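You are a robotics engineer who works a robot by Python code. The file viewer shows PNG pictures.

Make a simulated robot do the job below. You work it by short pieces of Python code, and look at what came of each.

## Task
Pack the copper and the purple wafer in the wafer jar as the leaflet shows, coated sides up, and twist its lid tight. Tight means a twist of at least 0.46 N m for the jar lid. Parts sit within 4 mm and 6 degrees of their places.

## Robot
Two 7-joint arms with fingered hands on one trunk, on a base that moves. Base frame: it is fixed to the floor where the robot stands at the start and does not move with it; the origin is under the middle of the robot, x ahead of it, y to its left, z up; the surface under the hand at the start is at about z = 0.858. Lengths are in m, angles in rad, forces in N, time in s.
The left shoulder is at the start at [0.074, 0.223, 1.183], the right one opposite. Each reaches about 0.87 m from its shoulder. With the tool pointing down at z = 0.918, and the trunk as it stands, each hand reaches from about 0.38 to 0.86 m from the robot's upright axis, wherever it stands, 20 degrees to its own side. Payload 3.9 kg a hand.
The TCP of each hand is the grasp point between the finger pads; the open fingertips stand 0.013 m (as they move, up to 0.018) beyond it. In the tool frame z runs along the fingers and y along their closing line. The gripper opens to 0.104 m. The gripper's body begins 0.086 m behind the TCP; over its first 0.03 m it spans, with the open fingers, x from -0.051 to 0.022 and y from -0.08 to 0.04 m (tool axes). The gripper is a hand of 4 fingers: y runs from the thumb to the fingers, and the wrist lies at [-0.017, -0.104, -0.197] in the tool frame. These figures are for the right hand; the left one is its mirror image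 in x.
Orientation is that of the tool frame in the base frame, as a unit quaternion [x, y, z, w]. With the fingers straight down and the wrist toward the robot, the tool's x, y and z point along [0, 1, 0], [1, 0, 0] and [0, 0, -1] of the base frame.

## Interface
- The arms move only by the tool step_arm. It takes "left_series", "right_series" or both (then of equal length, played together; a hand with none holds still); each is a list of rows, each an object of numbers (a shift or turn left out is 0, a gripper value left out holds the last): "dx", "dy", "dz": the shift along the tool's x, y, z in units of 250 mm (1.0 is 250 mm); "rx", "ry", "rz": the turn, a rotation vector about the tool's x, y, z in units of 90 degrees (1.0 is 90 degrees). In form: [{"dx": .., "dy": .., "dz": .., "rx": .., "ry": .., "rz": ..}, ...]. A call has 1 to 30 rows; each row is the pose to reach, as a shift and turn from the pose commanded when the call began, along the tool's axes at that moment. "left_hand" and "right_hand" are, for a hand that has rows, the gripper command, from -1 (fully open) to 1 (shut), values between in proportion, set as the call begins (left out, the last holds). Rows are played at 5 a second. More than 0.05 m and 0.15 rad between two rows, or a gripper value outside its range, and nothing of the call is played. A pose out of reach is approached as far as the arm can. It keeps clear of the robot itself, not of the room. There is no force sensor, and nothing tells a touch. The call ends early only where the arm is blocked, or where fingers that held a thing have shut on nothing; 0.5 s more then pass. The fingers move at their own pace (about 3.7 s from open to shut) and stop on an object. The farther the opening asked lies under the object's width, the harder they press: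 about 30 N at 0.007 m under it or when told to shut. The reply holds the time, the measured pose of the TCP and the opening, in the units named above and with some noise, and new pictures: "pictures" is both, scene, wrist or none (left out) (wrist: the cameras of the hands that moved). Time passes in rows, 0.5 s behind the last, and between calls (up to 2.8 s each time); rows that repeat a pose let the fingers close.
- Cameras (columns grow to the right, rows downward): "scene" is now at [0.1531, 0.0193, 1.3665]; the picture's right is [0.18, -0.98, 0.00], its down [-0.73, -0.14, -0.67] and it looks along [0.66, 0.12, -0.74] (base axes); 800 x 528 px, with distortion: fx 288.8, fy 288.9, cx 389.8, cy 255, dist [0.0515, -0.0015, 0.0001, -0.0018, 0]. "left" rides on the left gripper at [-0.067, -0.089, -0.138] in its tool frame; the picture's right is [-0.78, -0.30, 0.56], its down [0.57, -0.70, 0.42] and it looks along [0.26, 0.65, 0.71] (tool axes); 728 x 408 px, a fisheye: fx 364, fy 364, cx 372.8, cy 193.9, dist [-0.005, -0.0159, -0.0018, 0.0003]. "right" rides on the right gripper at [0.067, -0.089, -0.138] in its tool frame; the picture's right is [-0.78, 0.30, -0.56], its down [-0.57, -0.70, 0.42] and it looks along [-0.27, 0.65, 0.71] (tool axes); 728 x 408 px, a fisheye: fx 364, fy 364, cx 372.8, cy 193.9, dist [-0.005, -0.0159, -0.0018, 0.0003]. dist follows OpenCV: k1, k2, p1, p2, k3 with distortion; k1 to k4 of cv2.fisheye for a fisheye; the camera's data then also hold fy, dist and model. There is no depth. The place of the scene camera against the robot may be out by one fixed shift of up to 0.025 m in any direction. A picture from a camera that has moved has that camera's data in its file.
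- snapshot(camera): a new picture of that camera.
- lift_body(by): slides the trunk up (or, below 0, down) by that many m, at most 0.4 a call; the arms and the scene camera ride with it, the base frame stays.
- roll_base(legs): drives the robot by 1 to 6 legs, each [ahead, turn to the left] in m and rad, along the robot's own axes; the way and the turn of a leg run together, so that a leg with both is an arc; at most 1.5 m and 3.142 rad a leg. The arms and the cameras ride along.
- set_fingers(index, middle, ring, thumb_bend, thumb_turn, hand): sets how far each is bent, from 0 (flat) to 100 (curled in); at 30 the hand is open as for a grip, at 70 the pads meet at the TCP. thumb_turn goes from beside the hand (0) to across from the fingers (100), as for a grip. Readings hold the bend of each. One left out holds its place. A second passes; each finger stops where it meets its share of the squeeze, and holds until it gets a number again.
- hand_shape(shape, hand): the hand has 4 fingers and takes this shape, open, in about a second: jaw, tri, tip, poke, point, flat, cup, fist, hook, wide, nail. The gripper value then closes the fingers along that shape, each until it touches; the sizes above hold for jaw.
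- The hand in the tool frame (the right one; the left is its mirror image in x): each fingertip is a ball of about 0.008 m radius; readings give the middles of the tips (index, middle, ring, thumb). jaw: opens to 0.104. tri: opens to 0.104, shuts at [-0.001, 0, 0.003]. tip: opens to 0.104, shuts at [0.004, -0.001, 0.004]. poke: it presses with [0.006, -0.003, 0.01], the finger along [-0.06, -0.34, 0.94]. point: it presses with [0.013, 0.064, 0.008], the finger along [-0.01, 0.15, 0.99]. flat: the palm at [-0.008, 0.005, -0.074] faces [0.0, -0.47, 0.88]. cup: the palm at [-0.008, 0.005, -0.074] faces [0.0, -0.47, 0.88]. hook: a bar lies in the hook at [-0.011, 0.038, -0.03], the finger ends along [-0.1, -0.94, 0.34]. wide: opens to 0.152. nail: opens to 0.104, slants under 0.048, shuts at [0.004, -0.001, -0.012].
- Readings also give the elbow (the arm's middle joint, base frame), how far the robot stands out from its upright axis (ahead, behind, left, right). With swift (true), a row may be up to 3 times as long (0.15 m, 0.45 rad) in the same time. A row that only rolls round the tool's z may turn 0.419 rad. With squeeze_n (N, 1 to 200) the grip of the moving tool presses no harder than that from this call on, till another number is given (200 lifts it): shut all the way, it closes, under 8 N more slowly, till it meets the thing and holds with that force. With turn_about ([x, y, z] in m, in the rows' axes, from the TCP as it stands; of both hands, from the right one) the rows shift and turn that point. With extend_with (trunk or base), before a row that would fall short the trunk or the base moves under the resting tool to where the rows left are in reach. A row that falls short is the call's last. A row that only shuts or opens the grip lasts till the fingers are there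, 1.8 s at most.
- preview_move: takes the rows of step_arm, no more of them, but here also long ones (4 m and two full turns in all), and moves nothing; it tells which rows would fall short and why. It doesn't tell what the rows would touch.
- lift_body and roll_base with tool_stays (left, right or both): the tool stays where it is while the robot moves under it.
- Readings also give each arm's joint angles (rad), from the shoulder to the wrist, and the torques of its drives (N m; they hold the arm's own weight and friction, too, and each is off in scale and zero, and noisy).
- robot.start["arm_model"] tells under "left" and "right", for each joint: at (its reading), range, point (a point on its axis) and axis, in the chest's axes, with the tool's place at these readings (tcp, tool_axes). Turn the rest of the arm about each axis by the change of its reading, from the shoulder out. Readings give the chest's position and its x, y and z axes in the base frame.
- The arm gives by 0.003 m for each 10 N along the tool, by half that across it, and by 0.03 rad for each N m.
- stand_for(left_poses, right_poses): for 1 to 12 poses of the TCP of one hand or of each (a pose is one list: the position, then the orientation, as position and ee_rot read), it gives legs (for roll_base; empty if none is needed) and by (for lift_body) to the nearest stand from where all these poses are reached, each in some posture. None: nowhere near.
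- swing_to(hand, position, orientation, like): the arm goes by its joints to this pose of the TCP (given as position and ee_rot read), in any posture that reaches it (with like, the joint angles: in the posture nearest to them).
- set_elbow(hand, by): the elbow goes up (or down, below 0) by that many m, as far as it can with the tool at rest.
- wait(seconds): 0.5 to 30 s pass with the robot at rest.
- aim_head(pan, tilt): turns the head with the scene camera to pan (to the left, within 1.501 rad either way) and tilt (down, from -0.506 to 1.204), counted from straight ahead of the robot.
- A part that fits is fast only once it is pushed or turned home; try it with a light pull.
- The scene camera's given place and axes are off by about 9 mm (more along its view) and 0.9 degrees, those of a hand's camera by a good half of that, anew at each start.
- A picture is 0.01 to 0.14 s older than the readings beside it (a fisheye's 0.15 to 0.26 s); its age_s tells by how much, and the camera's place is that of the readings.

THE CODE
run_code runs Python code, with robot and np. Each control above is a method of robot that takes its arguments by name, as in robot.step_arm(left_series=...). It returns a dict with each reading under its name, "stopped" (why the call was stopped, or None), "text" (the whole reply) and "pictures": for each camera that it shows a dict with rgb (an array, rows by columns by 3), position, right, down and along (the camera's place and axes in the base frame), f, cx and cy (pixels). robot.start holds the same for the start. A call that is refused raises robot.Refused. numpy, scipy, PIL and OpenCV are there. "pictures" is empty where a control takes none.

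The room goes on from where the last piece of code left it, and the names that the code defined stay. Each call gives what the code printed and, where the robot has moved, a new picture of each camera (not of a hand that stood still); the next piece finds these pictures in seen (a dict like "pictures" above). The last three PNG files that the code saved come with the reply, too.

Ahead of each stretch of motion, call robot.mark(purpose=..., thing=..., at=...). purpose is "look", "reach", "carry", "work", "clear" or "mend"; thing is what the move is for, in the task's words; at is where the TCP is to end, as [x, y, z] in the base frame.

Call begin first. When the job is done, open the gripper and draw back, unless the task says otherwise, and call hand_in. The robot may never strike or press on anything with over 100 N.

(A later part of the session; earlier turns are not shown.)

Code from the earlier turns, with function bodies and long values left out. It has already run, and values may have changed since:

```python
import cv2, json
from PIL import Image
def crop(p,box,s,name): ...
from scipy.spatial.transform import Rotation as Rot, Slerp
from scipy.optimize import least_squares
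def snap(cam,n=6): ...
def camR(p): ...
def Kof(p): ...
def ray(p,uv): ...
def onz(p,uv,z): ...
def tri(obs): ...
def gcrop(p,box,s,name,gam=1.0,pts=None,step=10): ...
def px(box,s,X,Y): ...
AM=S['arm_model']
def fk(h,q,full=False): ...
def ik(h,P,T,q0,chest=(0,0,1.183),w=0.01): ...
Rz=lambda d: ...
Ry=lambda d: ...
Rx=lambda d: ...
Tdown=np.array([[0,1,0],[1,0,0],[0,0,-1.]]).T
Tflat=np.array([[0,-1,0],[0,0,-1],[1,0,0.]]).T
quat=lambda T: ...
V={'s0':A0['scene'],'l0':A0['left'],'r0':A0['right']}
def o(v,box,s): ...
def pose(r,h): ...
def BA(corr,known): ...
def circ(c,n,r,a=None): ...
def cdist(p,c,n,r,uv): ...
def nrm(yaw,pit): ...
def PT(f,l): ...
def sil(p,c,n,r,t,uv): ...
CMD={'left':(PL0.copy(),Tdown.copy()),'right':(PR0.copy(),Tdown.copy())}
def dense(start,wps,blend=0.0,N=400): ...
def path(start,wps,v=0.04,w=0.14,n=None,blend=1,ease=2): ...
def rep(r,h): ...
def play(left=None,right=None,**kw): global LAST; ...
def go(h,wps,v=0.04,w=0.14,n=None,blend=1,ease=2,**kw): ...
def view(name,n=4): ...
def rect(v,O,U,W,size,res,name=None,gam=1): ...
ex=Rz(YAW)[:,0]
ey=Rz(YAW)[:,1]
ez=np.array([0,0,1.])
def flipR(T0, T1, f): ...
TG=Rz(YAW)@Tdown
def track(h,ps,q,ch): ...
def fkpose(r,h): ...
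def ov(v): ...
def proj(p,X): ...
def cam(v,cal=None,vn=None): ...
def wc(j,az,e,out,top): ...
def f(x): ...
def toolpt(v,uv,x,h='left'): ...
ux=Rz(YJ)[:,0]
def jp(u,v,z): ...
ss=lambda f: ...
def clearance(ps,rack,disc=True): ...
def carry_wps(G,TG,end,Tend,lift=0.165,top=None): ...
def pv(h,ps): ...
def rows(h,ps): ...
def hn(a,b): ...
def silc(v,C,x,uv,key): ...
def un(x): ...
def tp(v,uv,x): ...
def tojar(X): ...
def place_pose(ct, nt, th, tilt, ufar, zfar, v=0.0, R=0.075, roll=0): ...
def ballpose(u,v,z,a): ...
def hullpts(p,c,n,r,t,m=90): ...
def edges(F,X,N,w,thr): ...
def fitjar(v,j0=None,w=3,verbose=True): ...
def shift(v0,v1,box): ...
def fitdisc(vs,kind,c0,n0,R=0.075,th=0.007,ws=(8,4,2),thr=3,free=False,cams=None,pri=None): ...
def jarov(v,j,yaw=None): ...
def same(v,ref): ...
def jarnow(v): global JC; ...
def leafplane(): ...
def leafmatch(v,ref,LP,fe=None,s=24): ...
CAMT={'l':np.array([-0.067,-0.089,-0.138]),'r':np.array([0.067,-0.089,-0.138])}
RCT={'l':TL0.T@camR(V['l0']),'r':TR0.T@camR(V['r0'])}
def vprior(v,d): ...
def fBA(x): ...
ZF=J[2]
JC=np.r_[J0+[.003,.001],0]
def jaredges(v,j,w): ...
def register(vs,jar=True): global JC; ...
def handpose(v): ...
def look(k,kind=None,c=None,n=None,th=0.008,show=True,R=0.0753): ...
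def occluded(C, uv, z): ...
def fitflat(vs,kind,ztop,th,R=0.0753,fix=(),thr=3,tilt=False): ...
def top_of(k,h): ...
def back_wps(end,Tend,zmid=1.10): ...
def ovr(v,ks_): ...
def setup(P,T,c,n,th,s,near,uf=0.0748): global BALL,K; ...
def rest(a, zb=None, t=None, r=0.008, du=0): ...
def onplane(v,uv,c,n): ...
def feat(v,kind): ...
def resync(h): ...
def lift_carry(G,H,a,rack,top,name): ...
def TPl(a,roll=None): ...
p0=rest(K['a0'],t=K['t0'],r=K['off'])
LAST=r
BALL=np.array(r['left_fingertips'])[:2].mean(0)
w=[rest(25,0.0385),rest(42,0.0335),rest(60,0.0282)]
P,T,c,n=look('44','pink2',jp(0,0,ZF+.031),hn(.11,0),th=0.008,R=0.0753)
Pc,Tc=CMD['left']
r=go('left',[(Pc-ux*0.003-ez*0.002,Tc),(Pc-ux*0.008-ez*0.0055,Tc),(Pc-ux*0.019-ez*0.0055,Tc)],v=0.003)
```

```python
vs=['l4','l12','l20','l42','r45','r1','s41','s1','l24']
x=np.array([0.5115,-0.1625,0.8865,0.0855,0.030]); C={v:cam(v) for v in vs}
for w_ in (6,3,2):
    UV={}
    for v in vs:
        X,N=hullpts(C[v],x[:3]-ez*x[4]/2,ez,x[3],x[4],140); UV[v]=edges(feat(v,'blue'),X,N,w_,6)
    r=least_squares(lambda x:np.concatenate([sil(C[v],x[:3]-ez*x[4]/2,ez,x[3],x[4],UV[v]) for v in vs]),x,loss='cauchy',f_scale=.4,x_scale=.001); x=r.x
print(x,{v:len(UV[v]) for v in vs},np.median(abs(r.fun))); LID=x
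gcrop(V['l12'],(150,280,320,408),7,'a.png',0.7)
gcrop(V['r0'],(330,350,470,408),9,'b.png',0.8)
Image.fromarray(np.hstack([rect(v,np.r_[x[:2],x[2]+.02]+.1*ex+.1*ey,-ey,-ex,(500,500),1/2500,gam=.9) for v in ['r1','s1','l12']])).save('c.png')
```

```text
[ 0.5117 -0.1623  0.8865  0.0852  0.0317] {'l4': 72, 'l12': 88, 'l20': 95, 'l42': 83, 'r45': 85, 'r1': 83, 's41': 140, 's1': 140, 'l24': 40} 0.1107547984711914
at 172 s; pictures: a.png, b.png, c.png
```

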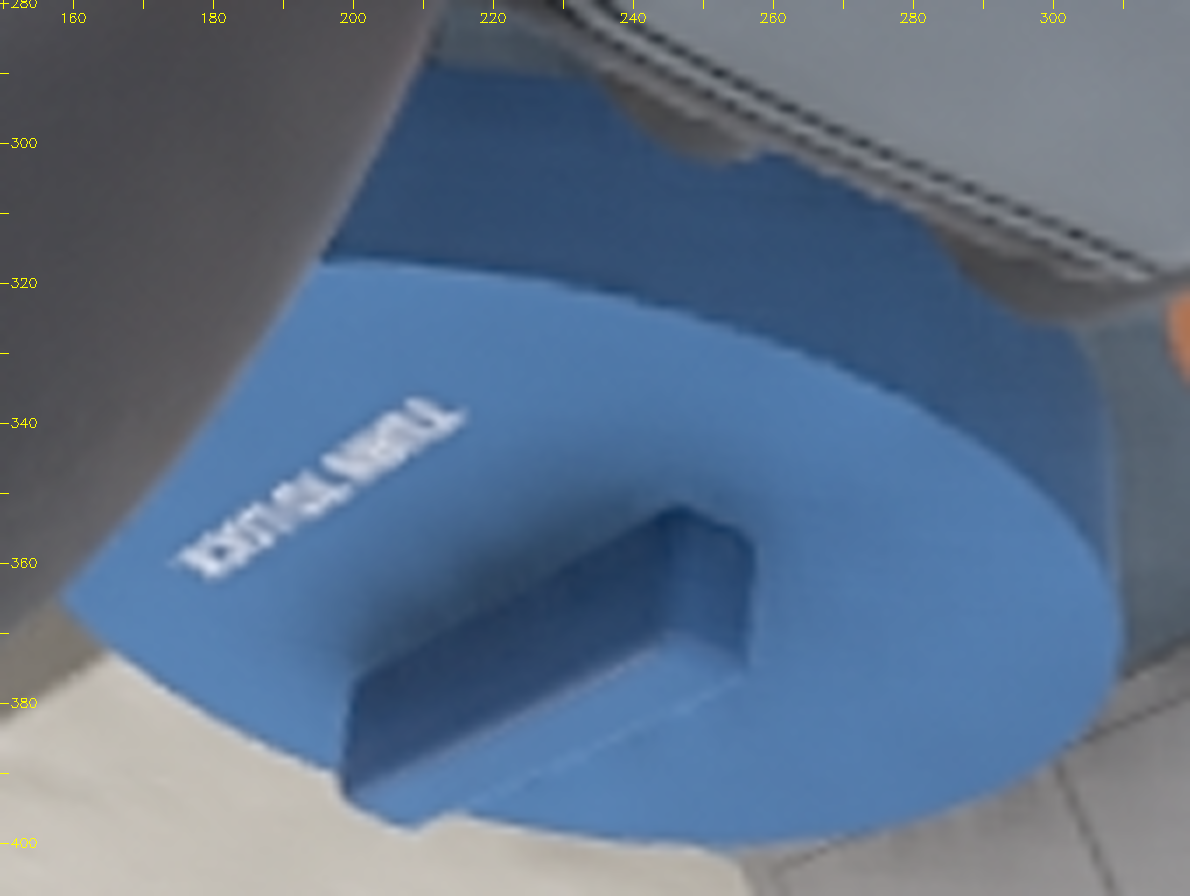

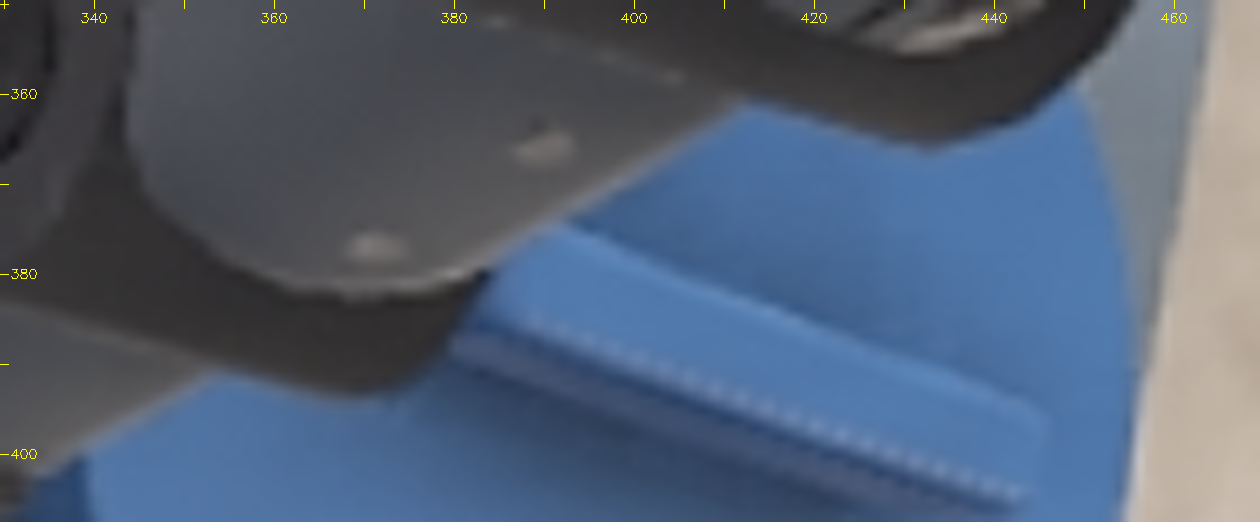

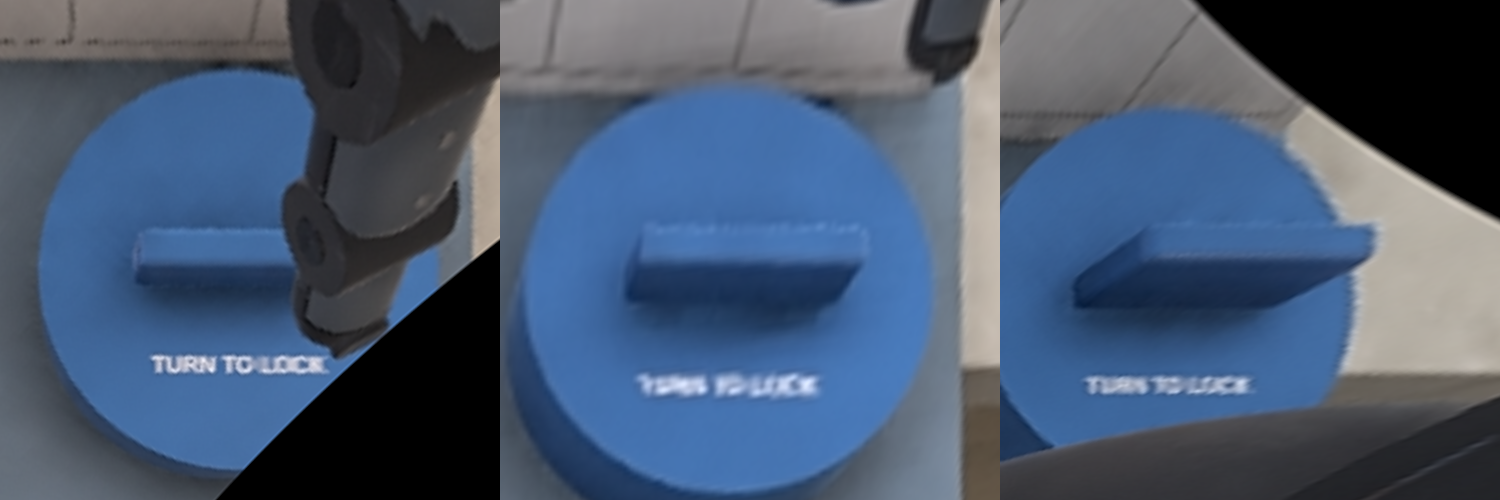

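```python
for v in ('s46','l46','r46'): view(v)
Image.fromarray(V['s46']['rgb']).resize((1600,1056),Image.BICUBIC).save('a.png')
Image.fromarray(V['l46']['rgb']).resize((1456,816),Image.BICUBIC).save('b.png')
Image.fromarray(V['r46']['rgb']).resize((1456,816),Image.BICUBIC).save('c.png')
print(AM['right']['range'],AM['left']['range'])
```

```text
[[-1.15192, 2.96706], [-0.40143, 2.56563], [-2.56563, 2.56563], [0.03491, 2.51327], [-2.86234, 2.86234], [-2.00713, 2.00713], [-3.00197, 3.00197]] [[-1.15192, 2.96706], [-0.40143, 2.56563], [-2.56563, 2.56563], [0.03491, 2.51327], [-2.86234, 2.86234], [-2.00713, 2.00713], [-3.00197, 3.00197]]
at 172 s; pictures: a.png, b.png, c.png
```

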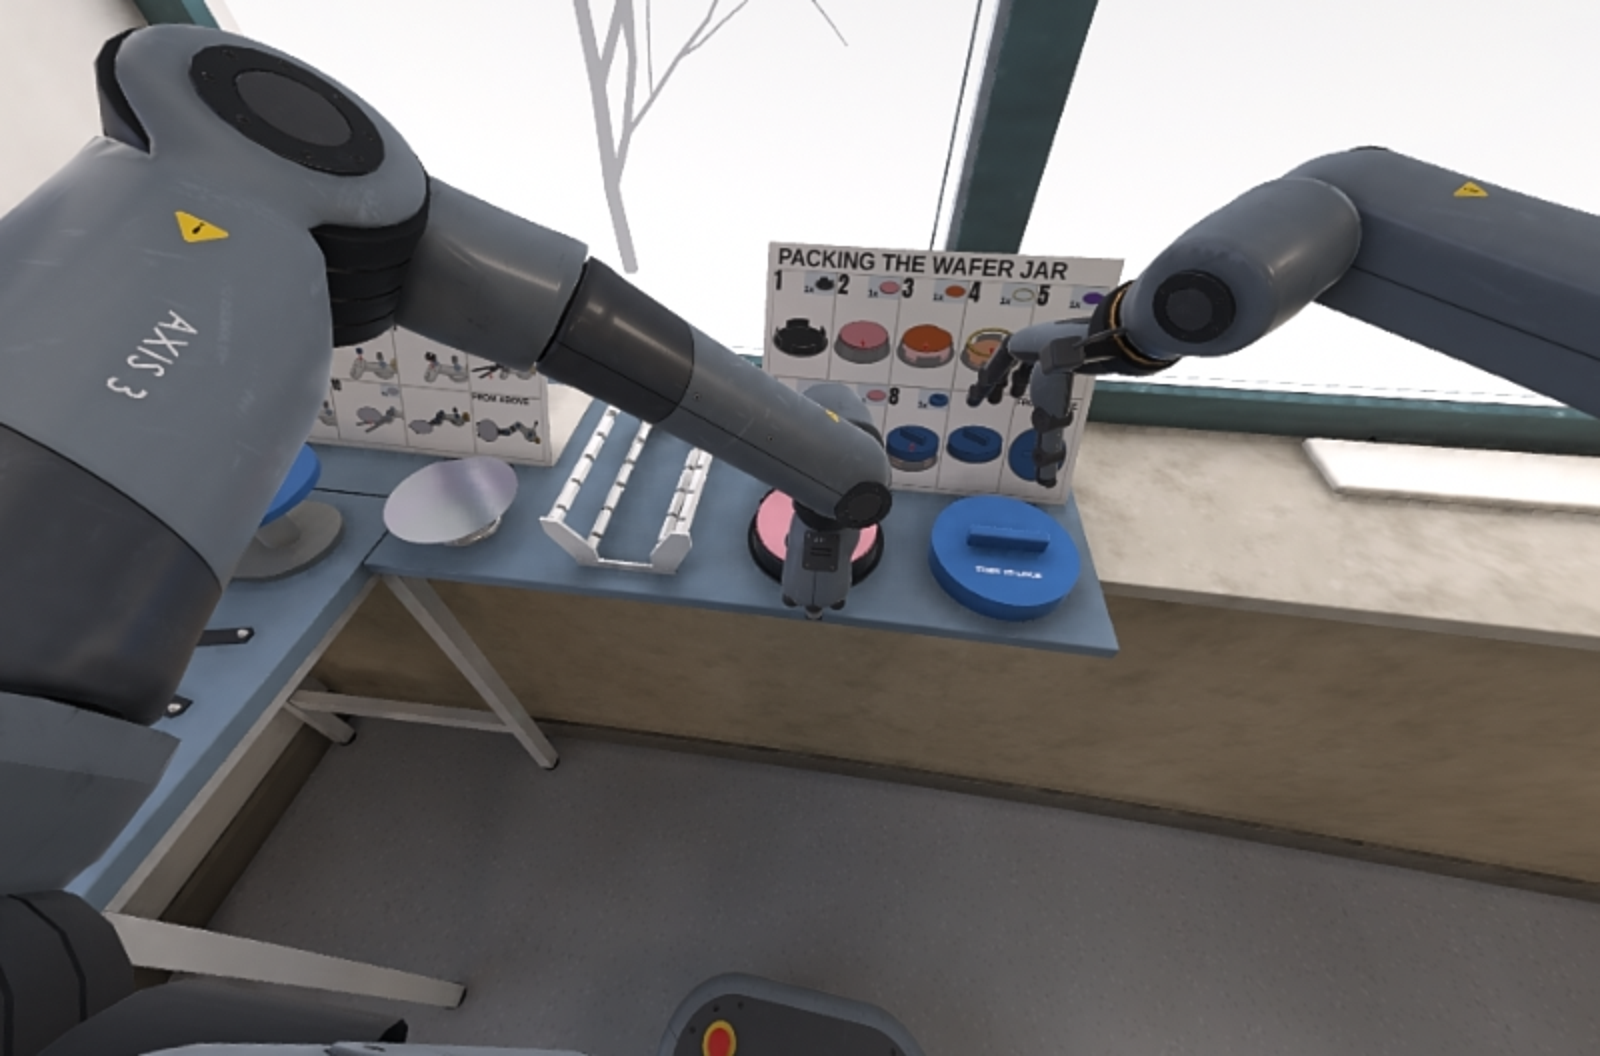

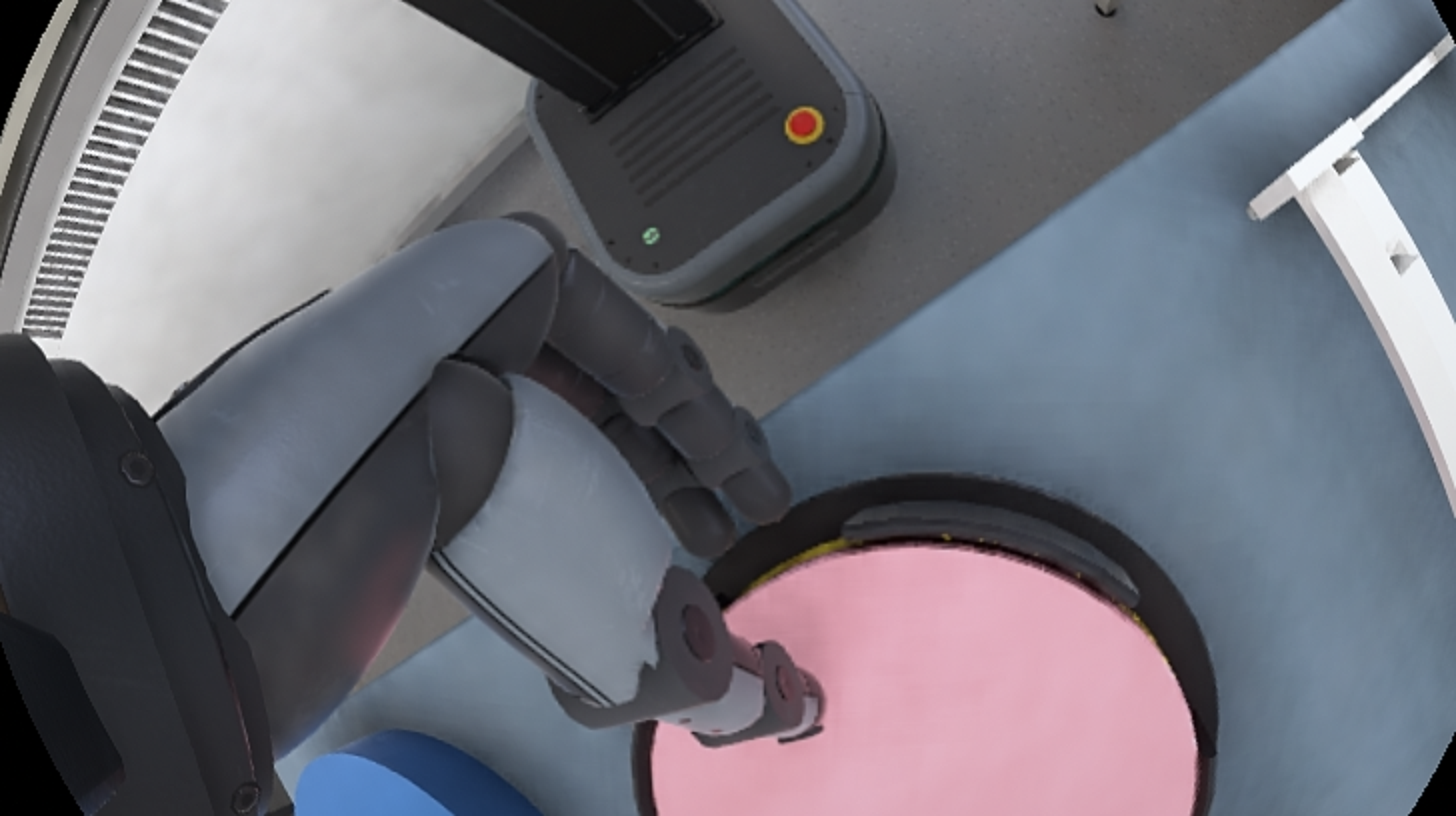

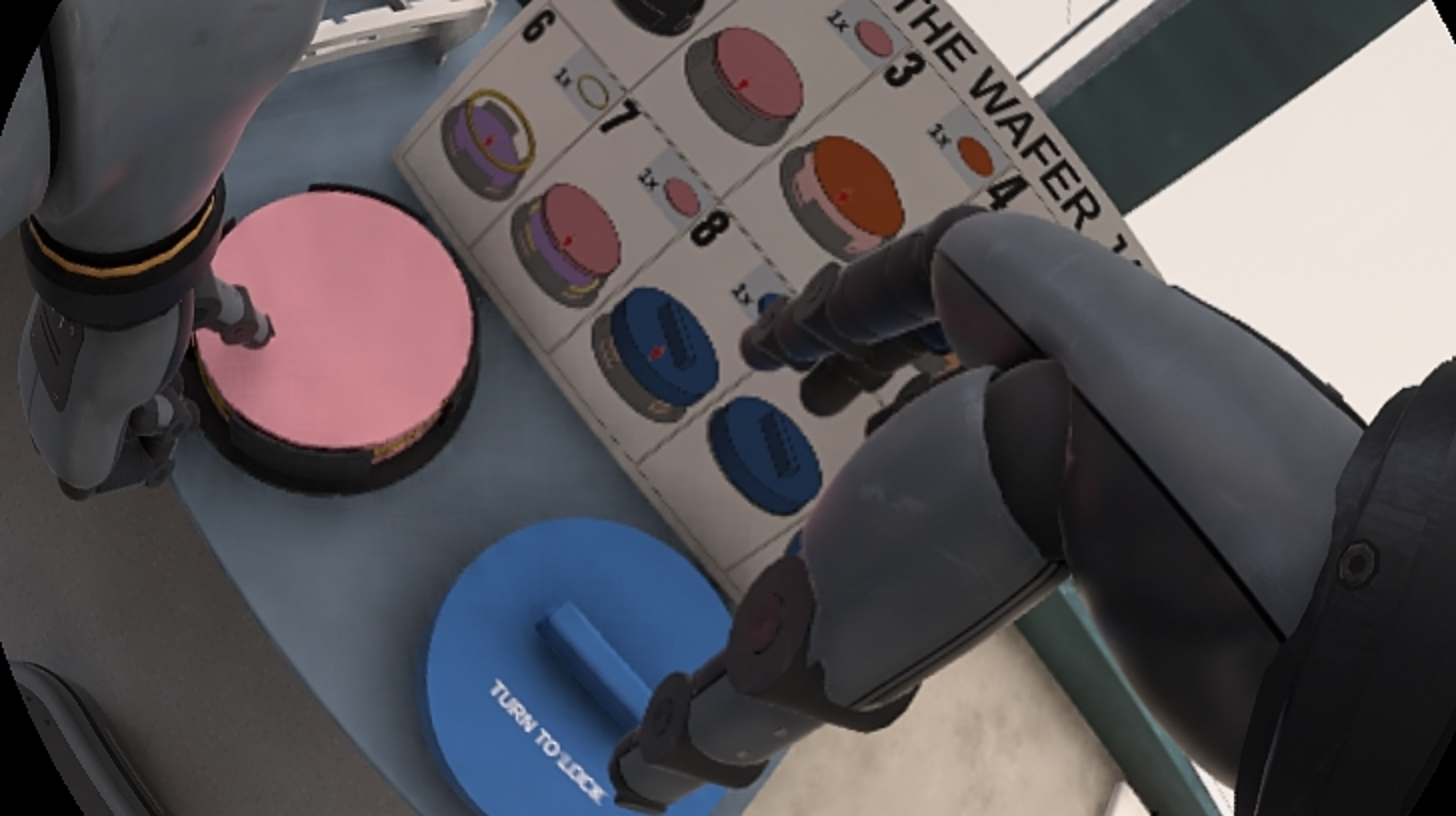

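```python
ch=np.array(LAST['chest position']); qR=np.array(LAST['right_joint angles'])
PJ=np.r_[JC[:2],0.907]
def TY(a): return Rz(a)@Tdown
PL=np.array([LID[0],LID[1],0.902])
ps=path(CMD['right'],[(PL,TG)])+path((PL,TG),[(PL+[0,0,.06],TG),(PJ+[0,0,.05],TY(45)),(PJ,TY(45))])
w,e,Q=track('right',ps,qR,ch); print(w.round(2),e,Q[-1].round(2))
q=Q[-1]
for a in range(45,-271,-15):
    w,e,Q=track('right',[(PJ,TY(a+10)),(PJ,TY(a+5)),(PJ,TY(a))],q,ch); q=Q[-1]
    print(a,q.round(2),round(e,3),(fk('right',q,True)[2][3]+ch).round(2))
print('other branch')
q,e=ik('right',PJ,TY(0),np.array([1.175,1.152,-1.0,1.702,1.29,-1.06,0.457]),ch); q0=q.copy()
for rng in (range(0,200,15),range(0,-200,-15)):
    q=q0.copy()
    for a in rng:
        w,e,Q=track('right',[(PJ,TY(a))]*3,q,ch); q=Q[-1]
        print(a,q.round(2),round(e,3),(fk('right',q,True)[2][3]+ch).round(2))
pv('right',[(PL,TG),(PJ+[0,0,.2],TG)]+[(PJ+[0,0,.2],TY(a)) for a in range(20,100,10)])
```

```text
[1.51 0.96 0.92 0.81 0.64 1.   0.01] 0.02983628227300637 [ 1.41  0.56 -1.65  1.16 -1.57  0.53 -2.99]
45 [ 1.42  0.56 -1.65  1.16 -1.57  0.52 -2.99] 0.275 [ 0.26 -0.27  1.24]
30 [ 1.57  0.51 -1.82  1.2  -1.75  0.53 -2.42] 0.001 [ 0.27 -0.25  1.28]
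15 [ 1.63  0.45 -1.85  1.22 -1.93  0.69 -1.98] 0.0 [ 0.27 -0.23  1.29]
0 [ 1.65  0.38 -1.85  1.19 -1.97  0.87 -1.69] 0.0 [ 0.27 -0.21  1.29]
-15 [ 1.66  0.29 -1.84  1.1  -1.94  1.04 -1.49] 0.0 [ 0.27 -0.18  1.28]
-30 [ 1.63  0.21 -1.79  0.97 -1.93  1.22 -1.35] 0.0 [ 0.27 -0.16  1.27]
-45 [ 1.59  0.1  -1.74  0.79 -1.91  1.37 -1.24] 0.0 [ 0.26 -0.13  1.25]
-60 [ 1.57 -0.04 -1.74  0.52 -1.84  1.49 -1.16] 0.001 [ 0.24 -0.1   1.23]
-75 [ 1.51 -0.28 -1.33  0.06 -2.21  1.59 -1.17] 0.045 [ 0.21 -0.05  1.21]
-90 [ 1.45 -0.25 -0.64  0.14 -2.85  1.71 -0.97] 0.203 [ 0.22 -0.06  1.22]
-105 [ 1.44 -0.23 -0.54  0.14 -2.85  1.76 -0.76] 0.35 [ 0.22 -0.07  1.22]
-120 [ 1.43 -0.2  -0.42  0.14 -2.85  1.8  -0.55] 0.47 [ 0.23 -0.08  1.22]
-135 [ 1.41 -0.18 -0.28  0.13 -2.85  1.83 -0.33] 0.558 [ 0.24 -0.09  1.22]
-150 [ 1.39 -0.15 -0.14  0.13 -2.85  1.83 -0.1 ] 0.609 [ 0.24 -0.1   1.22]
-165 [ 1.37 -0.13  0.01  0.13 -2.85  1.81  0.12] 0.62 [ 0.24 -0.11  1.21]
-180 [ 1.35 -0.11  0.14  0.13 -2.85  1.78  0.35] 0.613 [ 0.25 -0.12  1.21]
-195 [ 1.32 -0.09  0.27  0.13 -2.85  1.72  0.57] 0.569 [ 0.25 -0.13  1.2 ]
-210 [ 1.3  -0.07  0.38  0.13 -2.85  1.66  0.77] 0.487 [ 0.25 -0.14  1.2 ]
-225 [ 1.28 -0.06  0.47  0.13 -2.85  1.58  0.98] 0.371 [ 0.25 -0.15  1.19]
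-240 [ 1.27 -0.05  0.53  0.13 -2.85  1.5   1.17] 0.227 [ 0.25 -0.15  1.19]
-255 [ 1.12 -0.02  0.02  0.35 -2.36  1.44  1.47] 0.063 [ 0.24 -0.16  1.15]
-270 [ 0.95  0.09 -0.31  0.67 -2.11  1.32  1.84] 0.0 [ 0.22 -0.2   1.11]
other branch
0 [ 1.08  0.39 -1.33  1.47  0.49 -1.26  1.44] 0.0 [ 0.24 -0.26  1.14]
15 [ 1.08  0.47 -1.35  1.51  0.56 -1.08  1.21] 0.0 [ 0.24 -0.28  1.15]
30 [ 1.11  0.53 -1.36  1.53  0.69 -0.9   0.94] 0.0 [ 0.24 -0.29  1.16]
45 [ 1.15  0.56 -1.38  1.5   0.92 -0.76  0.58] 0.0 [ 0.24 -0.3   1.17]
60 [ 1.17  0.55 -1.34  1.43  1.23 -0.72  0.1 ] 0.0 [ 0.25 -0.29  1.18]
75 [ 1.16  0.49 -1.23  1.3   1.51 -0.83 -0.41] 0.0 [ 0.25 -0.28  1.17]
90 [ 1.17  0.39 -1.13  1.11  1.68 -1.01 -0.83] 0.0 [ 0.25 -0.25  1.17]
105 [ 1.24  0.25 -1.08  0.82  1.81 -1.21 -1.22] 0.001 [ 0.26 -0.2   1.18]
120 [ 1.33 -0.   -0.8   0.37  1.61 -1.45 -1.62] 0.058 [ 0.25 -0.13  1.2 ]
135 [ 1.35 -0.02 -0.83  0.36  1.6  -1.54 -1.82] 0.216 [ 0.25 -0.12  1.2 ]
150 [ 1.37 -0.04 -0.89  0.36  1.6  -1.62 -2.02] 0.351 [ 0.24 -0.12  1.2 ]
165 [ 1.39 -0.06 -0.97  0.36  1.59 -1.69 -2.23] 0.457 [ 0.24 -0.11  1.2 ]
180 [ 1.42 -0.09 -1.07  0.36  1.59 -1.74 -2.44] 0.527 [ 0.24 -0.1   1.21]
195 [ 1.44 -0.12 -1.2   0.36  1.59 -1.78 -2.67] 0.558 [ 0.23 -0.09  1.21]
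0 [ 1.08  0.39 -1.33  1.47  0.49 -1.26  1.44] 0.0 [ 0.24 -0.26  1.14]
-15 [ 1.15  0.32 -1.4   1.4   0.54 -1.4   1.7 ] 0.0 [ 0.25 -0.23  1.15]
-30 [ 1.32  0.27 -1.56  1.31  0.77 -1.47  2.  ] 0.0 [ 0.26 -0.2   1.19]
-45 [ 1.51  0.16 -1.76  1.19  1.1  -1.47  2.25] 0.0 [ 0.26 -0.16  1.23]
-60 [ 1.59  0.02 -1.87  0.98  1.38 -1.5   2.39] 0.0 [ 0.25 -0.11  1.24]
-75 [ 1.56 -0.19 -1.9   0.58  1.53 -1.6   2.41] 0.002 [ 0.22 -0.07  1.21]
-90 [ 1.51 -0.28 -1.84  0.37  1.56 -1.67  2.51] 0.142 [ 0.21 -0.05  1.2 ]
-105 [ 1.51 -0.26 -1.73  0.37  1.57 -1.73  2.72] 0.289 [ 0.21 -0.05  1.2 ]
-120 [ 1.5  -0.23 -1.6   0.37  1.57 -1.77  2.94] 0.409 [ 0.22 -0.06  1.2 ]
-135 [ 1.57 -0.3  -2.12  0.18  2.25 -1.72  2.99] 0.537 [ 0.21 -0.05  1.2 ]
-150 [ 1.54 -0.3  -2.56  0.07  2.82 -1.74  2.99] 0.744 [ 0.21 -0.06  1.19]
-165 [ 1.52 -0.24 -2.46  0.04  2.85 -1.74  2.99] 1.05 [ 0.22 -0.07  1.19]
-180 [ 1.49 -0.16 -2.31  0.04  2.85 -1.71  2.99] 1.393 [ 0.23 -0.09  1.19]
-195 [ 1.45 -0.09 -2.14  0.04  2.85 -1.67  2.99] 1.736 [ 0.24 -0.1   1.19]
right hand would fall short: row 2, 3, 4, 5, 6, 7, 8, 9, 10 (row 2: the arm would meet the other arm; short by 0.068 m and 0.0 rad; another posture of the arm reaches the last pose; with extend_with the robot looks for a place from which the rows are in reach)
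at 172 s; pictures: scene
```

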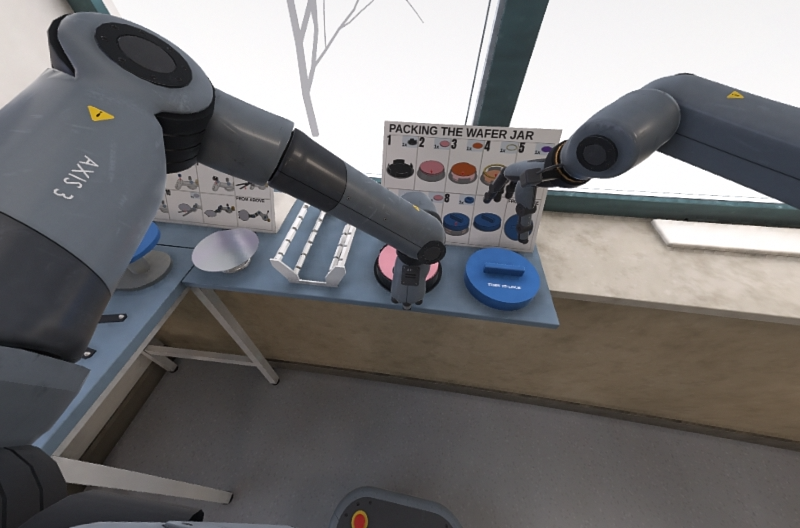

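```python
def sweep(bx,hd,cz,q0,verbose=False):
    Rb=Rz(hd); chs=np.array([0,0,cz]); 
    def loc(a): return (Rb.T@(PJ-[bx,0,0]),Rb.T@TY(a))
    q,e=ik('right',*loc(0),q0,chs); w,e,Q=track('right',[loc(0)]*3,q,chs); qq=Q[-1]; out=[]
    for rng in (range(0,361,10),range(0,-361,-10)):
        q=qq.copy(); last=0
        for a in rng:
            w,e,Q=track('right',[loc(a)],q,chs); 
            if e>0.004 or abs(Q[-1]-q).max()>0.9: break
            q=Q[-1]; last=a
            if verbose: print(a,q.round(2),round(e,3),(fk('right',q,True)[2][3]+chs).round(2))
        out.append(last)
    return out
qA=np.array([1.5,0.6,-1.6,1.5,-1.9,1.0,-1.8]); qB=np.array([1.2,0.6,-1.4,1.6,0.8,-1.2,1.3])
for bx in (-0.11,-0.05,0,0.04):
  for hd in (0,20):
    for cz in (1.254,1.35):
        print(bx,hd,cz,sweep(bx,hd,cz,qA),sweep(bx,hd,cz,qB))
print(robot.start['text'] if 'text' in robot.start else '')
```

```text
-0.11 0 1.254 [40, -60] [110, -70]
-0.11 0 1.35 [40, -50] [90, -50]
-0.11 20 1.254 [50, -120] [170, -120]
-0.11 20 1.35 [50, -90] [130, -100]
-0.05 0 1.254 [50, -90] [140, -100]
-0.05 0 1.35 [50, -70] [120, -80]
-0.05 20 1.254 [50, -360] [250, -80]
-0.05 20 1.35 [140, -360] [360, -90]
0 0 1.254 [50, -130] [240, -120]
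0 0 1.35 [140, -90] [140, -100]
0 20 1.254 [140, -360] [260, -70]
0 20 1.35 [140, -360] [360, -80]
0.04 0 1.254 [60, -360] [250, -110]
0.04 0 1.35 [150, -120] [180, -90]
0.04 20 1.254 [150, -360] [270, -60]
0.04 20 1.35 [150, -360] [360, -70]
clock: 0.0
left_position: [0.4587, 0.3956, 1.1473]
left_ee_rot: [0.707, 0.707, -0.001, 0.001]
left_finger_gap: 0.1034
left_shape: jaw
left_bend: [30.0, 30.0, 30.0, 30.0, 98.0]
left_fingertips: [[-0.0121, 0.0595, 0.0033], [0.0112, 0.0607, 0.0034], [0.0348, 0.0596, 0.0005], [-0.0008, -0.0603, 0.001]]
left_joint angles: [0.175, 1.138, 0.515, 2.265, 1.244, -1.82, 0.487]
left_joint torques: [8.73, 9.89, 7.42, 1.21, -0.87, 0.82, -0.01]
left_elbow: [0.1311, 0.4908, 1.0822]
right_position: [0.5039, 0.0291, 1.0902]
right_ee_rot: [0.708, 0.707, 0.0, 0.0]
right_finger_gap: 0.1037
right_shape: jaw
right_bend: [30.0, 30.0, 30.0, 30.0, 98.0]
right_fingertips: [[0.011, 0.0592, 0.0033], [-0.0114, 0.0596, 0.0039], [-0.0359, 0.0593, -0.0001], [0.0, -0.0599, 0.0016]]
right_joint angles: [1.559, 0.805, -1.054, 1.834, -2.009, 1.62, -1.841]
right_joint torques: [14.45, 4.39, 10.74, -0.77, 0.06, -0.43, -0.04]
right_elbow: [0.3572, -0.3249, 1.2486]
trunk travel left (down, up): [-0.636, 0.304]
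robot x, y, heading: [0.0029, 0.0017, -0.002]
stands out: [0.582, 0.235, 0.567, 0.389]
chest position: [0.0003, -0.0004, 1.1829]
chest axes: [[1.0, 0.0, -0.0002], [0.0, 1.0, -0.0001], [0.0002, 0.0001, 1.0]]
head pan, tilt: [0.183, 0.831]
at 172 s; pictures: none, as the robot has not moved
```

```python
C=cam('s46')
print('side table edge',[onz(C,np.array(p)/2,0.856).round(3) for p in [(370,562),(200,720),(40,900)]])
print('base front',[onz(C,np.array(p)/2,0.25).round(3) for p in [(690,985),(780,980),(860,1000)]])
def arc(d,th):
    th=np.radians(th); r=d/th; return np.array([-0.109+r*np.sin(th),r*(1-np.cos(th)),0])
for d,hd in [(0.08,20),(0.11,15),(0.11,20),(0.14,15),(0.14,20),(0.11,25),(0.17,10),(0.17,15)]:
    b=arc(d,hd); Rb=Rz(hd); chs=np.array([0,0,1.254])
    L=lambda P,T:(Rb.T@(P-b),Rb.T@T)
    q=qR.copy(); 
    ps=[(Rz(hd*f).T@(CMD['right'][0]-arc(d*f,hd*f)),Rz(hd*f).T@CMD['right'][1]) for f in np.linspace(.1,1,10)]
    ps+=[L(*p) for p in path(CMD['right'],[(PL,TG)])]
    w1,e1,Q=track('right',ps,q,chs); q=Q[-1]; ql=q
    ps=[L(*p) for p in path((PL,TG),[(PL+[0,0,.06],TG),(PJ+[0,0,.05],TY(25)),(PJ,TY(25))])]+[L(PJ,TY(a)) for a in range(20,-301,-10)]
    w2,e2,Q=track('right',ps,q,chs)
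    print(d,hd,b.round(3),'lid',ql.round(2),w1.min().round(2),round(e1,3),'twist',w2.round(2),round(e2,3))
```

```text
side table edge [array([[0.378, 0.595, 0.856]]), array([[0.178, 0.626, 0.856]]), array([[0.035, 0.622, 0.856]])]
base front [array([[0.086, 0.177, 0.25 ]]), array([[0.115, 0.04 , 0.25 ]]), array([[ 0.114, -0.084,  0.25 ]])]
0.08 20 [-0.031  0.014  0.   ] lid [ 0.75  1.76 -1.22  2.14 -2.4   0.77 -1.74] 0.24 0.0 twist [1.17 0.69 0.1  0.31 0.43 0.34 0.56] 0.001
0.11 15 [-0.     0.014  0.   ] lid [ 0.72  1.68 -1.15  2.2  -2.44  0.85 -1.75] 0.19 0.0 twist [1.13 0.78 0.09 0.26 0.42 0.35 0.54] 0.001
0.11 20 [-0.001  0.019  0.   ] lid [ 0.74  1.83 -1.24  2.25 -2.47  0.78 -1.65] 0.14 0.001 twist [1.12 0.61 0.03 0.21 0.39 0.39 0.52] 0.001
0.14 15 [0.029 0.018 0.   ] lid [ 0.64  1.74 -1.1   2.3  -2.5   0.86 -1.68] 0.08 0.001 twist [1.1  0.71 0.05 0.16 0.38 0.4  0.55] 0.001
0.14 20 [0.028 0.024 0.   ] lid [ 0.78  1.89 -1.34  2.35 -2.55  0.78 -1.56] 0.04 0.001 twist [1.13 0.53 0.01 0.1  0.36 0.43 0.56] 0.001
0.11 25 [-0.002  0.024  0.   ] lid [ 0.92  1.96 -1.52  2.29 -2.53  0.71 -1.56] 0.1 0.001 twist [1.17 0.45 0.01 0.16 0.38 0.41 0.51] 0.002
0.17 10 [0.06  0.015 0.   ] lid [ 0.59  1.63 -1.02  2.34 -2.53  0.96 -1.73] 0.03 0.001 twist [1.07 0.72 0.07 0.11 0.38 0.42 0.57] 0.001
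0.17 15 [0.059 0.022 0.   ] lid [ 0.08  1.74 -0.55  2.37 -2.52  0.9  -1.7 ] 0.01 0.008 twist [1.08 0.62 0.01 0.09 0.31 0.44 0.52] 0.001
at 172 s; pictures: none, as the robot has not moved
```

```python
qL=np.array(LAST['left_joint angles']); chs=np.array([0,0,1.254])
hm=np.array([(0,167),(80,205),(230,110),(275,105),(345,170),(398,250),(370,275),(412,340),(405,372),(280,365),(265,350),(150,385),(150,408),(0,408)],np.float32)
def camat(P,T,c='l'):
    q=dict(V[c+'46']); R=T@RCT[c]; q['position']=P+T@CAMT[c]; q['right'],q['down'],q['along']=R.T; q['R']=R; return q
b=arc(0.09,20); Rb=Rz(20); b0=np.array([-0.109,0,0])
rim=np.r_[circ(np.r_[JC[:2],ZF],ez,.088,np.arange(0,360,15.)),circ(np.r_[JC[:2],.9],ez,.085,np.arange(0,360,15.))]
res=[]
for x in (0.40,0.44):
 for y in (0.16,0.22):
  for z in (0.95,1.0):
   for pit in (0,15,30):
    for yaw in (-30,-45,-60,-75):
        Pl=np.array([x,y,z]); Tl=Rz(yaw)@Ry(pit)@Tflat
        Pw=Rb@Pl+b; Tw=Rb@Tl; uv=proj(camat(Pw,Tw),rim)
        vis=np.mean([(0<u<720 and 0<v<408 and cv2.pointPolygonTest(hm,(float(u),float(v)),False)<0) for u,v in uv])
        if vis<0.5: continue
        w,e,Q=track('left',path((CMD['left'][0]-b0,CMD['left'][1]),[(Pl,Tl)],n=5),qL,chs)
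        res.append((vis,w.min(),x,y,z,pit,yaw,Pw.round(2),Q[-1].round(2),e))
for r in sorted(res,key=lambda r:-r[0])[:25]: print(r)
```

```text
(np.float64(1.0), np.float64(0.08962390347114768), 0.4, 0.16, 0.95, 0, -75, array([0.3 , 0.3 , 0.95]), array([ 0.98,  1.71, -1.94,  2.22,  0.06,  0.36, -2.44]), np.float64(0.0008874271658958326))
(np.float64(1.0), np.float64(0.010000000000000231), 0.4, 0.16, 0.95, 15, -60, array([0.3 , 0.3 , 0.95]), array([ 1.46,  1.77, -2.39,  2.5 ,  0.34, -0.17, -2.51]), np.float64(0.0025518879300343265))
(np.float64(1.0), np.float64(0.010000000000000231), 0.4, 0.16, 0.95, 15, -75, array([0.3 , 0.3 , 0.95]), array([ 1.67,  1.67, -2.56,  2.46,  0.73, -0.09, -2.99]), np.float64(0.1855504192628322))
(np.float64(1.0), np.float64(0.010000000000000231), 0.4, 0.16, 1.0, 0, -60, array([0.3, 0.3, 1. ]), array([-0.47,  1.75, -0.37,  2.37, -0.25,  0.16, -1.97]), np.float64(0.005070394292037895))
(np.float64(1.0), np.float64(0.010000000000000231), 0.4, 0.16, 1.0, 0, -75, array([0.3, 0.3, 1. ]), array([ 1.15,  1.84, -2.01,  2.28, -0.14,  0.42, -2.2 ]), np.float64(0.0016911464954108917))
(np.float64(1.0), np.float64(0.010000000000000231), 0.4, 0.16, 1.0, 15, -60, array([0.3, 0.3, 1. ]), array([ 1.62,  1.85, -2.56,  2.5 , -0.03, -0.08, -2.19]), np.float64(0.24851679918911956))
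(np.float64(1.0), np.float64(0.010000000000000231), 0.4, 0.16, 1.0, 15, -75, array([0.3, 0.3, 1. ]), array([ 1.7 ,  1.76, -2.56,  2.5 ,  0.58, -0.06, -2.88]), np.float64(0.42193380610180575))
(np.float64(1.0), np.float64(0.010000000000000231), 0.4, 0.16, 1.0, 30, -75, array([0.3, 0.3, 1. ]), array([ 2.03,  1.46, -2.56,  2.5 ,  1.18, -0.44, -2.99]), np.float64(0.5311296294940513))
(np.float64(1.0), np.float64(0.08715429194901025), 0.4, 0.22, 0.95, 0, -75, array([0.28, 0.36, 0.95]), array([ 0.99,  1.8 , -1.98,  2.11,  0.02,  0.55, -2.44]), np.float64(0.0014644082908236399))
(np.float64(1.0), np.float64(0.010000000000000231), 0.4, 0.22, 0.95, 15, -75, array([0.28, 0.36, 0.95]), array([ 1.45,  1.83, -2.31,  2.12, -0.55,  0.46, -1.83]), np.float64(0.23959873652323255))
(np.float64(1.0), np.float64(0.010000000000000231), 0.4, 0.22, 1.0, 0, -75, array([0.28, 0.36, 1.  ]), array([ 1.09,  1.93, -1.98,  2.18, -0.14,  0.61, -2.24]), np.float64(0.0021190200424045613))
(np.float64(1.0), np.float64(0.010000000000000231), 0.4, 0.22, 1.0, 15, -60, array([0.28, 0.36, 1.  ]), array([ 1.26,  2.05, -2.01,  2.31, -0.83,  0.4 , -1.35]), np.float64(0.31676059997437095))
(np.float64(1.0), np.float64(0.010000000000000231), 0.4, 0.22, 1.0, 15, -75, array([0.28, 0.36, 1.  ]), array([ 1.41,  1.97, -2.11,  2.18, -0.72,  0.61, -1.62]), np.float64(0.43405083480036327))
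(np.float64(1.0), np.float64(0.1583533883321424), 0.44, 0.16, 0.95, 0, -75, array([0.34, 0.32, 0.95]), array([ 1.11,  1.62, -2.01,  2.11,  0.09,  0.4 , -2.38]), np.float64(0.0009204470956911609))
(np.float64(1.0), np.float64(0.010000000000000231), 0.44, 0.16, 0.95, 15, -75, array([0.34, 0.32, 0.95]), array([ 1.75,  1.55, -2.56,  2.36,  0.86, -0.03, -2.99]), np.float64(0.191959242512543))
(np.float64(1.0), np.float64(0.07996361888591164), 0.44, 0.16, 1.0, 0, -75, array([0.34, 0.32, 1.  ]), array([ 1.27,  1.73, -2.07,  2.17, -0.08,  0.45, -2.16]), np.float64(0.00165834923425576))
(np.float64(1.0), np.float64(0.010000000000000231), 0.44, 0.16, 1.0, 15, -75, array([0.34, 0.32, 1.  ]), array([ 1.86,  1.68, -2.56,  2.49,  0.89, -0.17, -2.99]), np.float64(0.3586005219455834))
(np.float64(1.0), np.float64(0.15781268965058803), 0.44, 0.22, 0.95, 0, -75, array([0.32, 0.37, 0.95]), array([ 1.11,  1.7 , -2.04,  2.  ,  0.04,  0.58, -2.38]), np.float64(0.001895206392429307))
(np.float64(1.0), np.float64(0.010000000000000231), 0.44, 0.22, 0.95, 15, -75, array([0.32, 0.37, 0.95]), array([ 1.71,  1.68, -2.56,  2.03, -0.32,  0.45, -1.96]), np.float64(0.24202996159447487))
(np.float64(1.0), np.float64(0.0836748844228139), 0.44, 0.22, 1.0, 0, -75, array([0.32, 0.37, 1.  ]), array([ 1.18,  1.82, -1.99,  2.06, -0.12,  0.63, -2.18]), np.float64(0.0020324885599987096))
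(np.float64(1.0), np.float64(0.010000000000000231), 0.44, 0.22, 1.0, 15, -75, array([0.32, 0.37, 1.  ]), array([ 1.72,  1.83, -2.56,  2.43,  0.68, -0.06, -2.99]), np.float64(0.6033547223320921))
(np.float64(0.9375), np.float64(0.06812192409648743), 0.4, 0.16, 0.95, 0, -60, array([0.3 , 0.3 , 0.95]), array([-0.16,  1.63, -0.79,  2.28, -0.23,  0.13, -2.11]), np.float64(0.0019011665518499457))
(np.float64(0.9166666666666666), np.float64(0.010000000000000231), 0.4, 0.22, 1.0, 0, -60, array([0.28, 0.36, 1.  ]), array([ 1.11,  2.03, -2.09,  2.4 ,  0.19,  0.32, -2.48]), np.float64(0.0028670527749221))
(np.float64(0.8958333333333334), np.float64(0.010000000000000231), 0.44, 0.16, 1.0, 30, -75, array([0.34, 0.32, 1.  ]), array([ 2.08,  1.49, -2.56,  2.5 ,  1.19, -0.47, -2.99]), np.float64(0.3431939224572448))
(np.float64(0.875), np.float64(0.06829206831540358), 0.4, 0.22, 0.95, 0, -60, array([0.28, 0.36, 0.95]), array([-0.43,  1.76, -0.54,  2.25,  0.16,  0.28, -2.47]), np.float64(0.004520882906545306))
at 172 s; pictures: none, as the robot has not moved
```

```python
rgL=np.array(AM['left']['range']); rng=np.random.default_rng(0)
P0l=CMD['left'][0]-b0; T0l=CMD['left'][1]
def cost(q,show=False):
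    p,t,pts=fk('left',q,True); p=p+chs; pts=pts+chs
    Pw=Rb@p+b; Tw=Rb@t; C=camat(Pw,Tw); uv=proj(C,rim[::2])
    d=np.array([min(u-20,700-u,v-5,400-v,-cv2.pointPolygonTest(hm,(float(u),float(v)),True)) for u,v in uv])
    m=np.minimum(q-rgL[:,0],rgL[:,1]-q); wr=Rb@pts[5]+b
    c=dict(vis=np.maximum(0,-d).mean()/8,mar=10*np.maximum(0,0.45-m).sum(),z=40*max(0,1.01-p[2]),
           far=30*max(0,0.29-np.linalg.norm((Pw-JC)[:2]))+30*max(0,0.36-np.linalg.norm((wr-JC)[:2])),
           mv=2*np.linalg.norm(p-P0l)+0.5*Rot.from_matrix(t@T0l.T).magnitude()+0.15*np.linalg.norm(q-qL),cam=2*np.linalg.norm(C['position']-PJ),sing=3*max(0,q[5]+0.35))
    if show: print(q.round(2),'local',p.round(3),'world',Pw.round(3),'wrist',wr.round(2),'elbow',(Rb@pts[3]+b).round(2),'cam',C['position'].round(2),'rot',np.degrees(Rot.from_matrix(t@T0l.T).as_rotvec()).round(0),{k:round(v,2) for k,v in c.items()})
    return sum(c.values())
from scipy.optimize import minimize
outs=[]
for i in range(6):
    r=minimize(cost,qL+rng.normal(0,.5,7),method='Nelder-Mead',options=dict(maxfev=1500,adaptive=True)); outs.append((r.fun,r.x))
outs.sort(key=lambda o:o[0])
for f,q in outs: print(round(f,2),end=' '); cost(q,True)
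```

```text
1.83 [ 1.64  1.04 -1.81  1.62  1.78 -0.69 -1.92] local [0.706 0.176 1.011] world [0.582 0.422 1.011] wrist [0.48 0.42 1.21] elbow [0.15 0.48 1.34] cam [0.47 0.49 1.13] rot [-19. -23.  20.] {'vis': np.float64(0.0), 'mar': np.float64(0.0), 'z': 0, 'far': 0, 'mv': np.float64(0.87), 'cam': np.float64(0.96), 'sing': 0}
1.89 [ 1.56  1.11 -1.8   1.74  1.54 -0.44 -1.87] local [0.709 0.152 1.01 ] world [0.593 0.401 1.01 ] wrist [0.45 0.42 1.18] elbow [0.14 0.5  1.32] cam [0.46 0.48 1.1 ] rot [-27. -32.  13.] {'vis': np.float64(0.0), 'mar': np.float64(0.0), 'z': 0, 'far': 0, 'mv': np.float64(0.96), 'cam': np.float64(0.92), 'sing': 0}
2.49 [ 2.39  0.33 -1.21  2.06  2.41 -1.26 -1.43] local [ 0.18  -0.159  1.16 ] world [ 0.203 -0.073  1.16 ] wrist [ 0.19 -0.1   1.38] elbow [0.19 0.23 1.49] cam [ 0.21 -0.02  1.33] rot [  4.  -2. -28.] {'vis': np.float64(0.0), 'mar': np.float64(0.0), 'z': 0, 'far': 0, 'mv': np.float64(1.45), 'cam': np.float64(1.04), 'sing': 0}
3.42 [ 0.39  0.45 -1.51  2.04  2.41 -1.56 -0.37] local [-0.042  0.025  1.022] world [-0.069  0.025  1.022] wrist [0.13 0.04 0.93] elbow [0.05 0.38 1.  ] cam [0.1  0.09 1.01] rot [68. 93. 33.] {'vis': np.float64(0.0), 'mar': np.float64(0.0), 'z': 0, 'far': 0, 'mv': np.float64(2.56), 'cam': np.float64(0.86), 'sing': 0}
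6.71 [ 0.07  0.05 -1.91  1.85  2.   -0.96 -2.37] local [-0.274 -0.168  1.01 ] world [-0.22  -0.236  1.01 ] wrist [-0.04 -0.11  0.95] elbow [-0.02  0.24  0.96] cam [-0.14 -0.12  0.91] rot [-56.  94. -19.] {'vis': np.float64(2.42), 'mar': np.float64(0.0), 'z': 0, 'far': 0, 'mv': np.float64(2.94), 'cam': np.float64(1.35), 'sing': 0}
11.1 [ 1.65  0.37 -2.74  2.06  2.41 -1.73 -1.6 ] local [0.203 0.408 1.01 ] world [0.031 0.469 1.01 ] wrist [0.2  0.34 0.93] elbow [0.26 0.36 1.27] cam [0.2  0.4  1.01] rot [92. 58.  5.] {'vis': np.float64(0.04), 'mar': np.float64(7.98), 'z': np.float64(0.0), 'far': 0, 'mv': np.float64(2.13), 'cam': np.float64(0.95), 'sing': 0}
at 172 s; pictures: none, as the robot has not moved
```

```python
def cost2(q):
    p,t=fk('left',q); return cost(q)+30*max(0,p[0]-0.60)+40*max(0,1.03-p[2]-1.254)+30*max(0,0.22-p[1])
r=minimize(cost2,outs[0][1],method='Nelder-Mead',options=dict(maxfev=3000,adaptive=True)); r=minimize(cost2,r.x,method='Nelder-Mead',options=dict(maxfev=3000,adaptive=True)); cost(r.x,True)
p,t=fk('left',r.x); PARK=(p+chs+b0,t)
print(PARK, 'other leaflet corner',onz(cam('s46'),np.array([275,232.]),0.856))
P,T=CMD['left']
Tm=Slerp([0,1],Rot.from_matrix([T,t]))(0.1).as_matrix()
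psL=path(CMD['left'],[(P+[-0.008,0,0.03],T),(P+[-0.005,0.03,0.09],Tm),PARK],v=0.035)
pv('left',psL); print(len(psL))
print(proj(camat(Rb@(p+chs)+b,Rb@t),rim[:24:3]).round())
```

```text
[ 1.47  1.35 -1.57  2.06  1.44 -1.02 -1.32] local [0.594 0.237 1.03 ] world [0.457 0.441 1.03 ] wrist [0.39 0.4  1.24] elbow [0.07 0.53 1.33] cam [0.34 0.46 1.17] rot [ -9. -20.  40.] {'vis': np.float64(0.0), 'mar': np.float64(0.0), 'z': 0, 'far': 0, 'mv': np.float64(1.03), 'cam': np.float64(1.0), 'sing': 0}
(array([0.4854, 0.2368, 1.03  ]), array([[ 0.6412, -0.3934,  0.6588],
       [-0.7151, -0.6177,  0.3271],
       [ 0.2783, -0.6809, -0.6775]])) other leaflet corner [[0.5801 0.4607 0.856 ]]
every row is in reach
11
[[165. 135.]
 [192. 136.]
 [210.  99.]
 [206.  46.]
 [181.  16.]
 [154.  26.]
 [140.  62.]
 [144. 105.]]
at 172 s; pictures: scene
```

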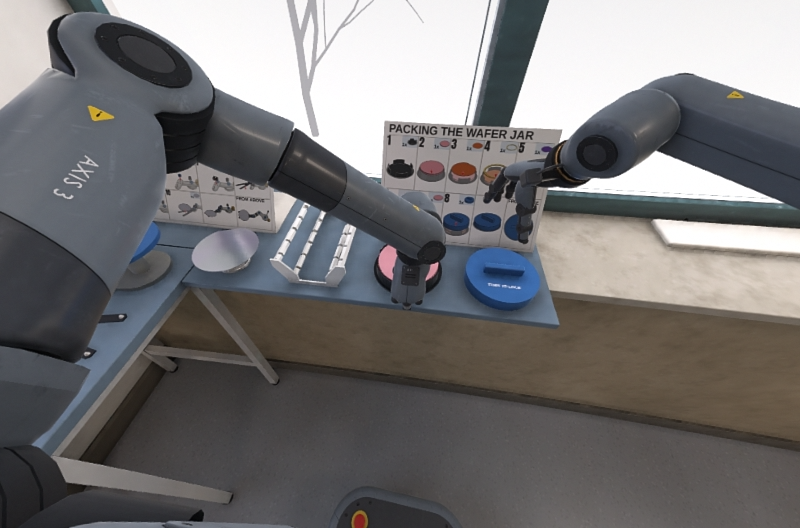

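```python
robot.mark(purpose='clear',thing='top pink pad',at=[float(x) for x in PARK[0]])
play(left=psL)
for v in ('s47','l47','r47'): view(v)
register(['s47','r47'])
x=fitflat(['s47','r47'],'pink2',ZF+.0263,.008)
x=fitflat(['s47','r47'],'pink2',ZF+.0263,.008,tilt=True)
u=proj(cam('s47'),jp(0,0,.88))[0].astype(int)
gcrop(V['s47'],(u[0]-60,u[1]-50,u[0]+150,u[1]+60),7,'a.png',0.6)
gcrop(V['r47'],(60,70,260,260),6,'b.png',0.55,jarov('r47',JC[:2]))
```

```text
left t 174.5 stop None P [0.4863 0.2376 1.0305] err mm [0.9 0.8 0.5] rot err deg [ 0.23 -0.23 -0.21] gap 0.0386
   q [2.007, 1.257, -2.19, 2.054, 1.618, -0.733, -1.311] tau [14.74, 1.41, 8.69, -3.12, -0.73, 0.33, -0.02] bend [70.0, 70.0, 100.0, 44.0, 100.0] chest [-0.1092, 0.0006, 1.254]
jar shift from start mm [9.1 1.1] {'s47': (28, 92), 'r47': (33, 90)} res 0.21
pink2 top centre [ 1.7  0.4 26.4] R,th [75.6  0.8] tilt [-0.  0.] {'s47': 151, 'r47': 159} 0.19
pink2 top centre [ 1.6  0.5 26. ] R,th [75.6 -0.3] tilt [-0.3  0.2] {'s47': 149, 'r47': 160} 0.18
at 174 s; pictures: scene, left, a.png, b.png
```

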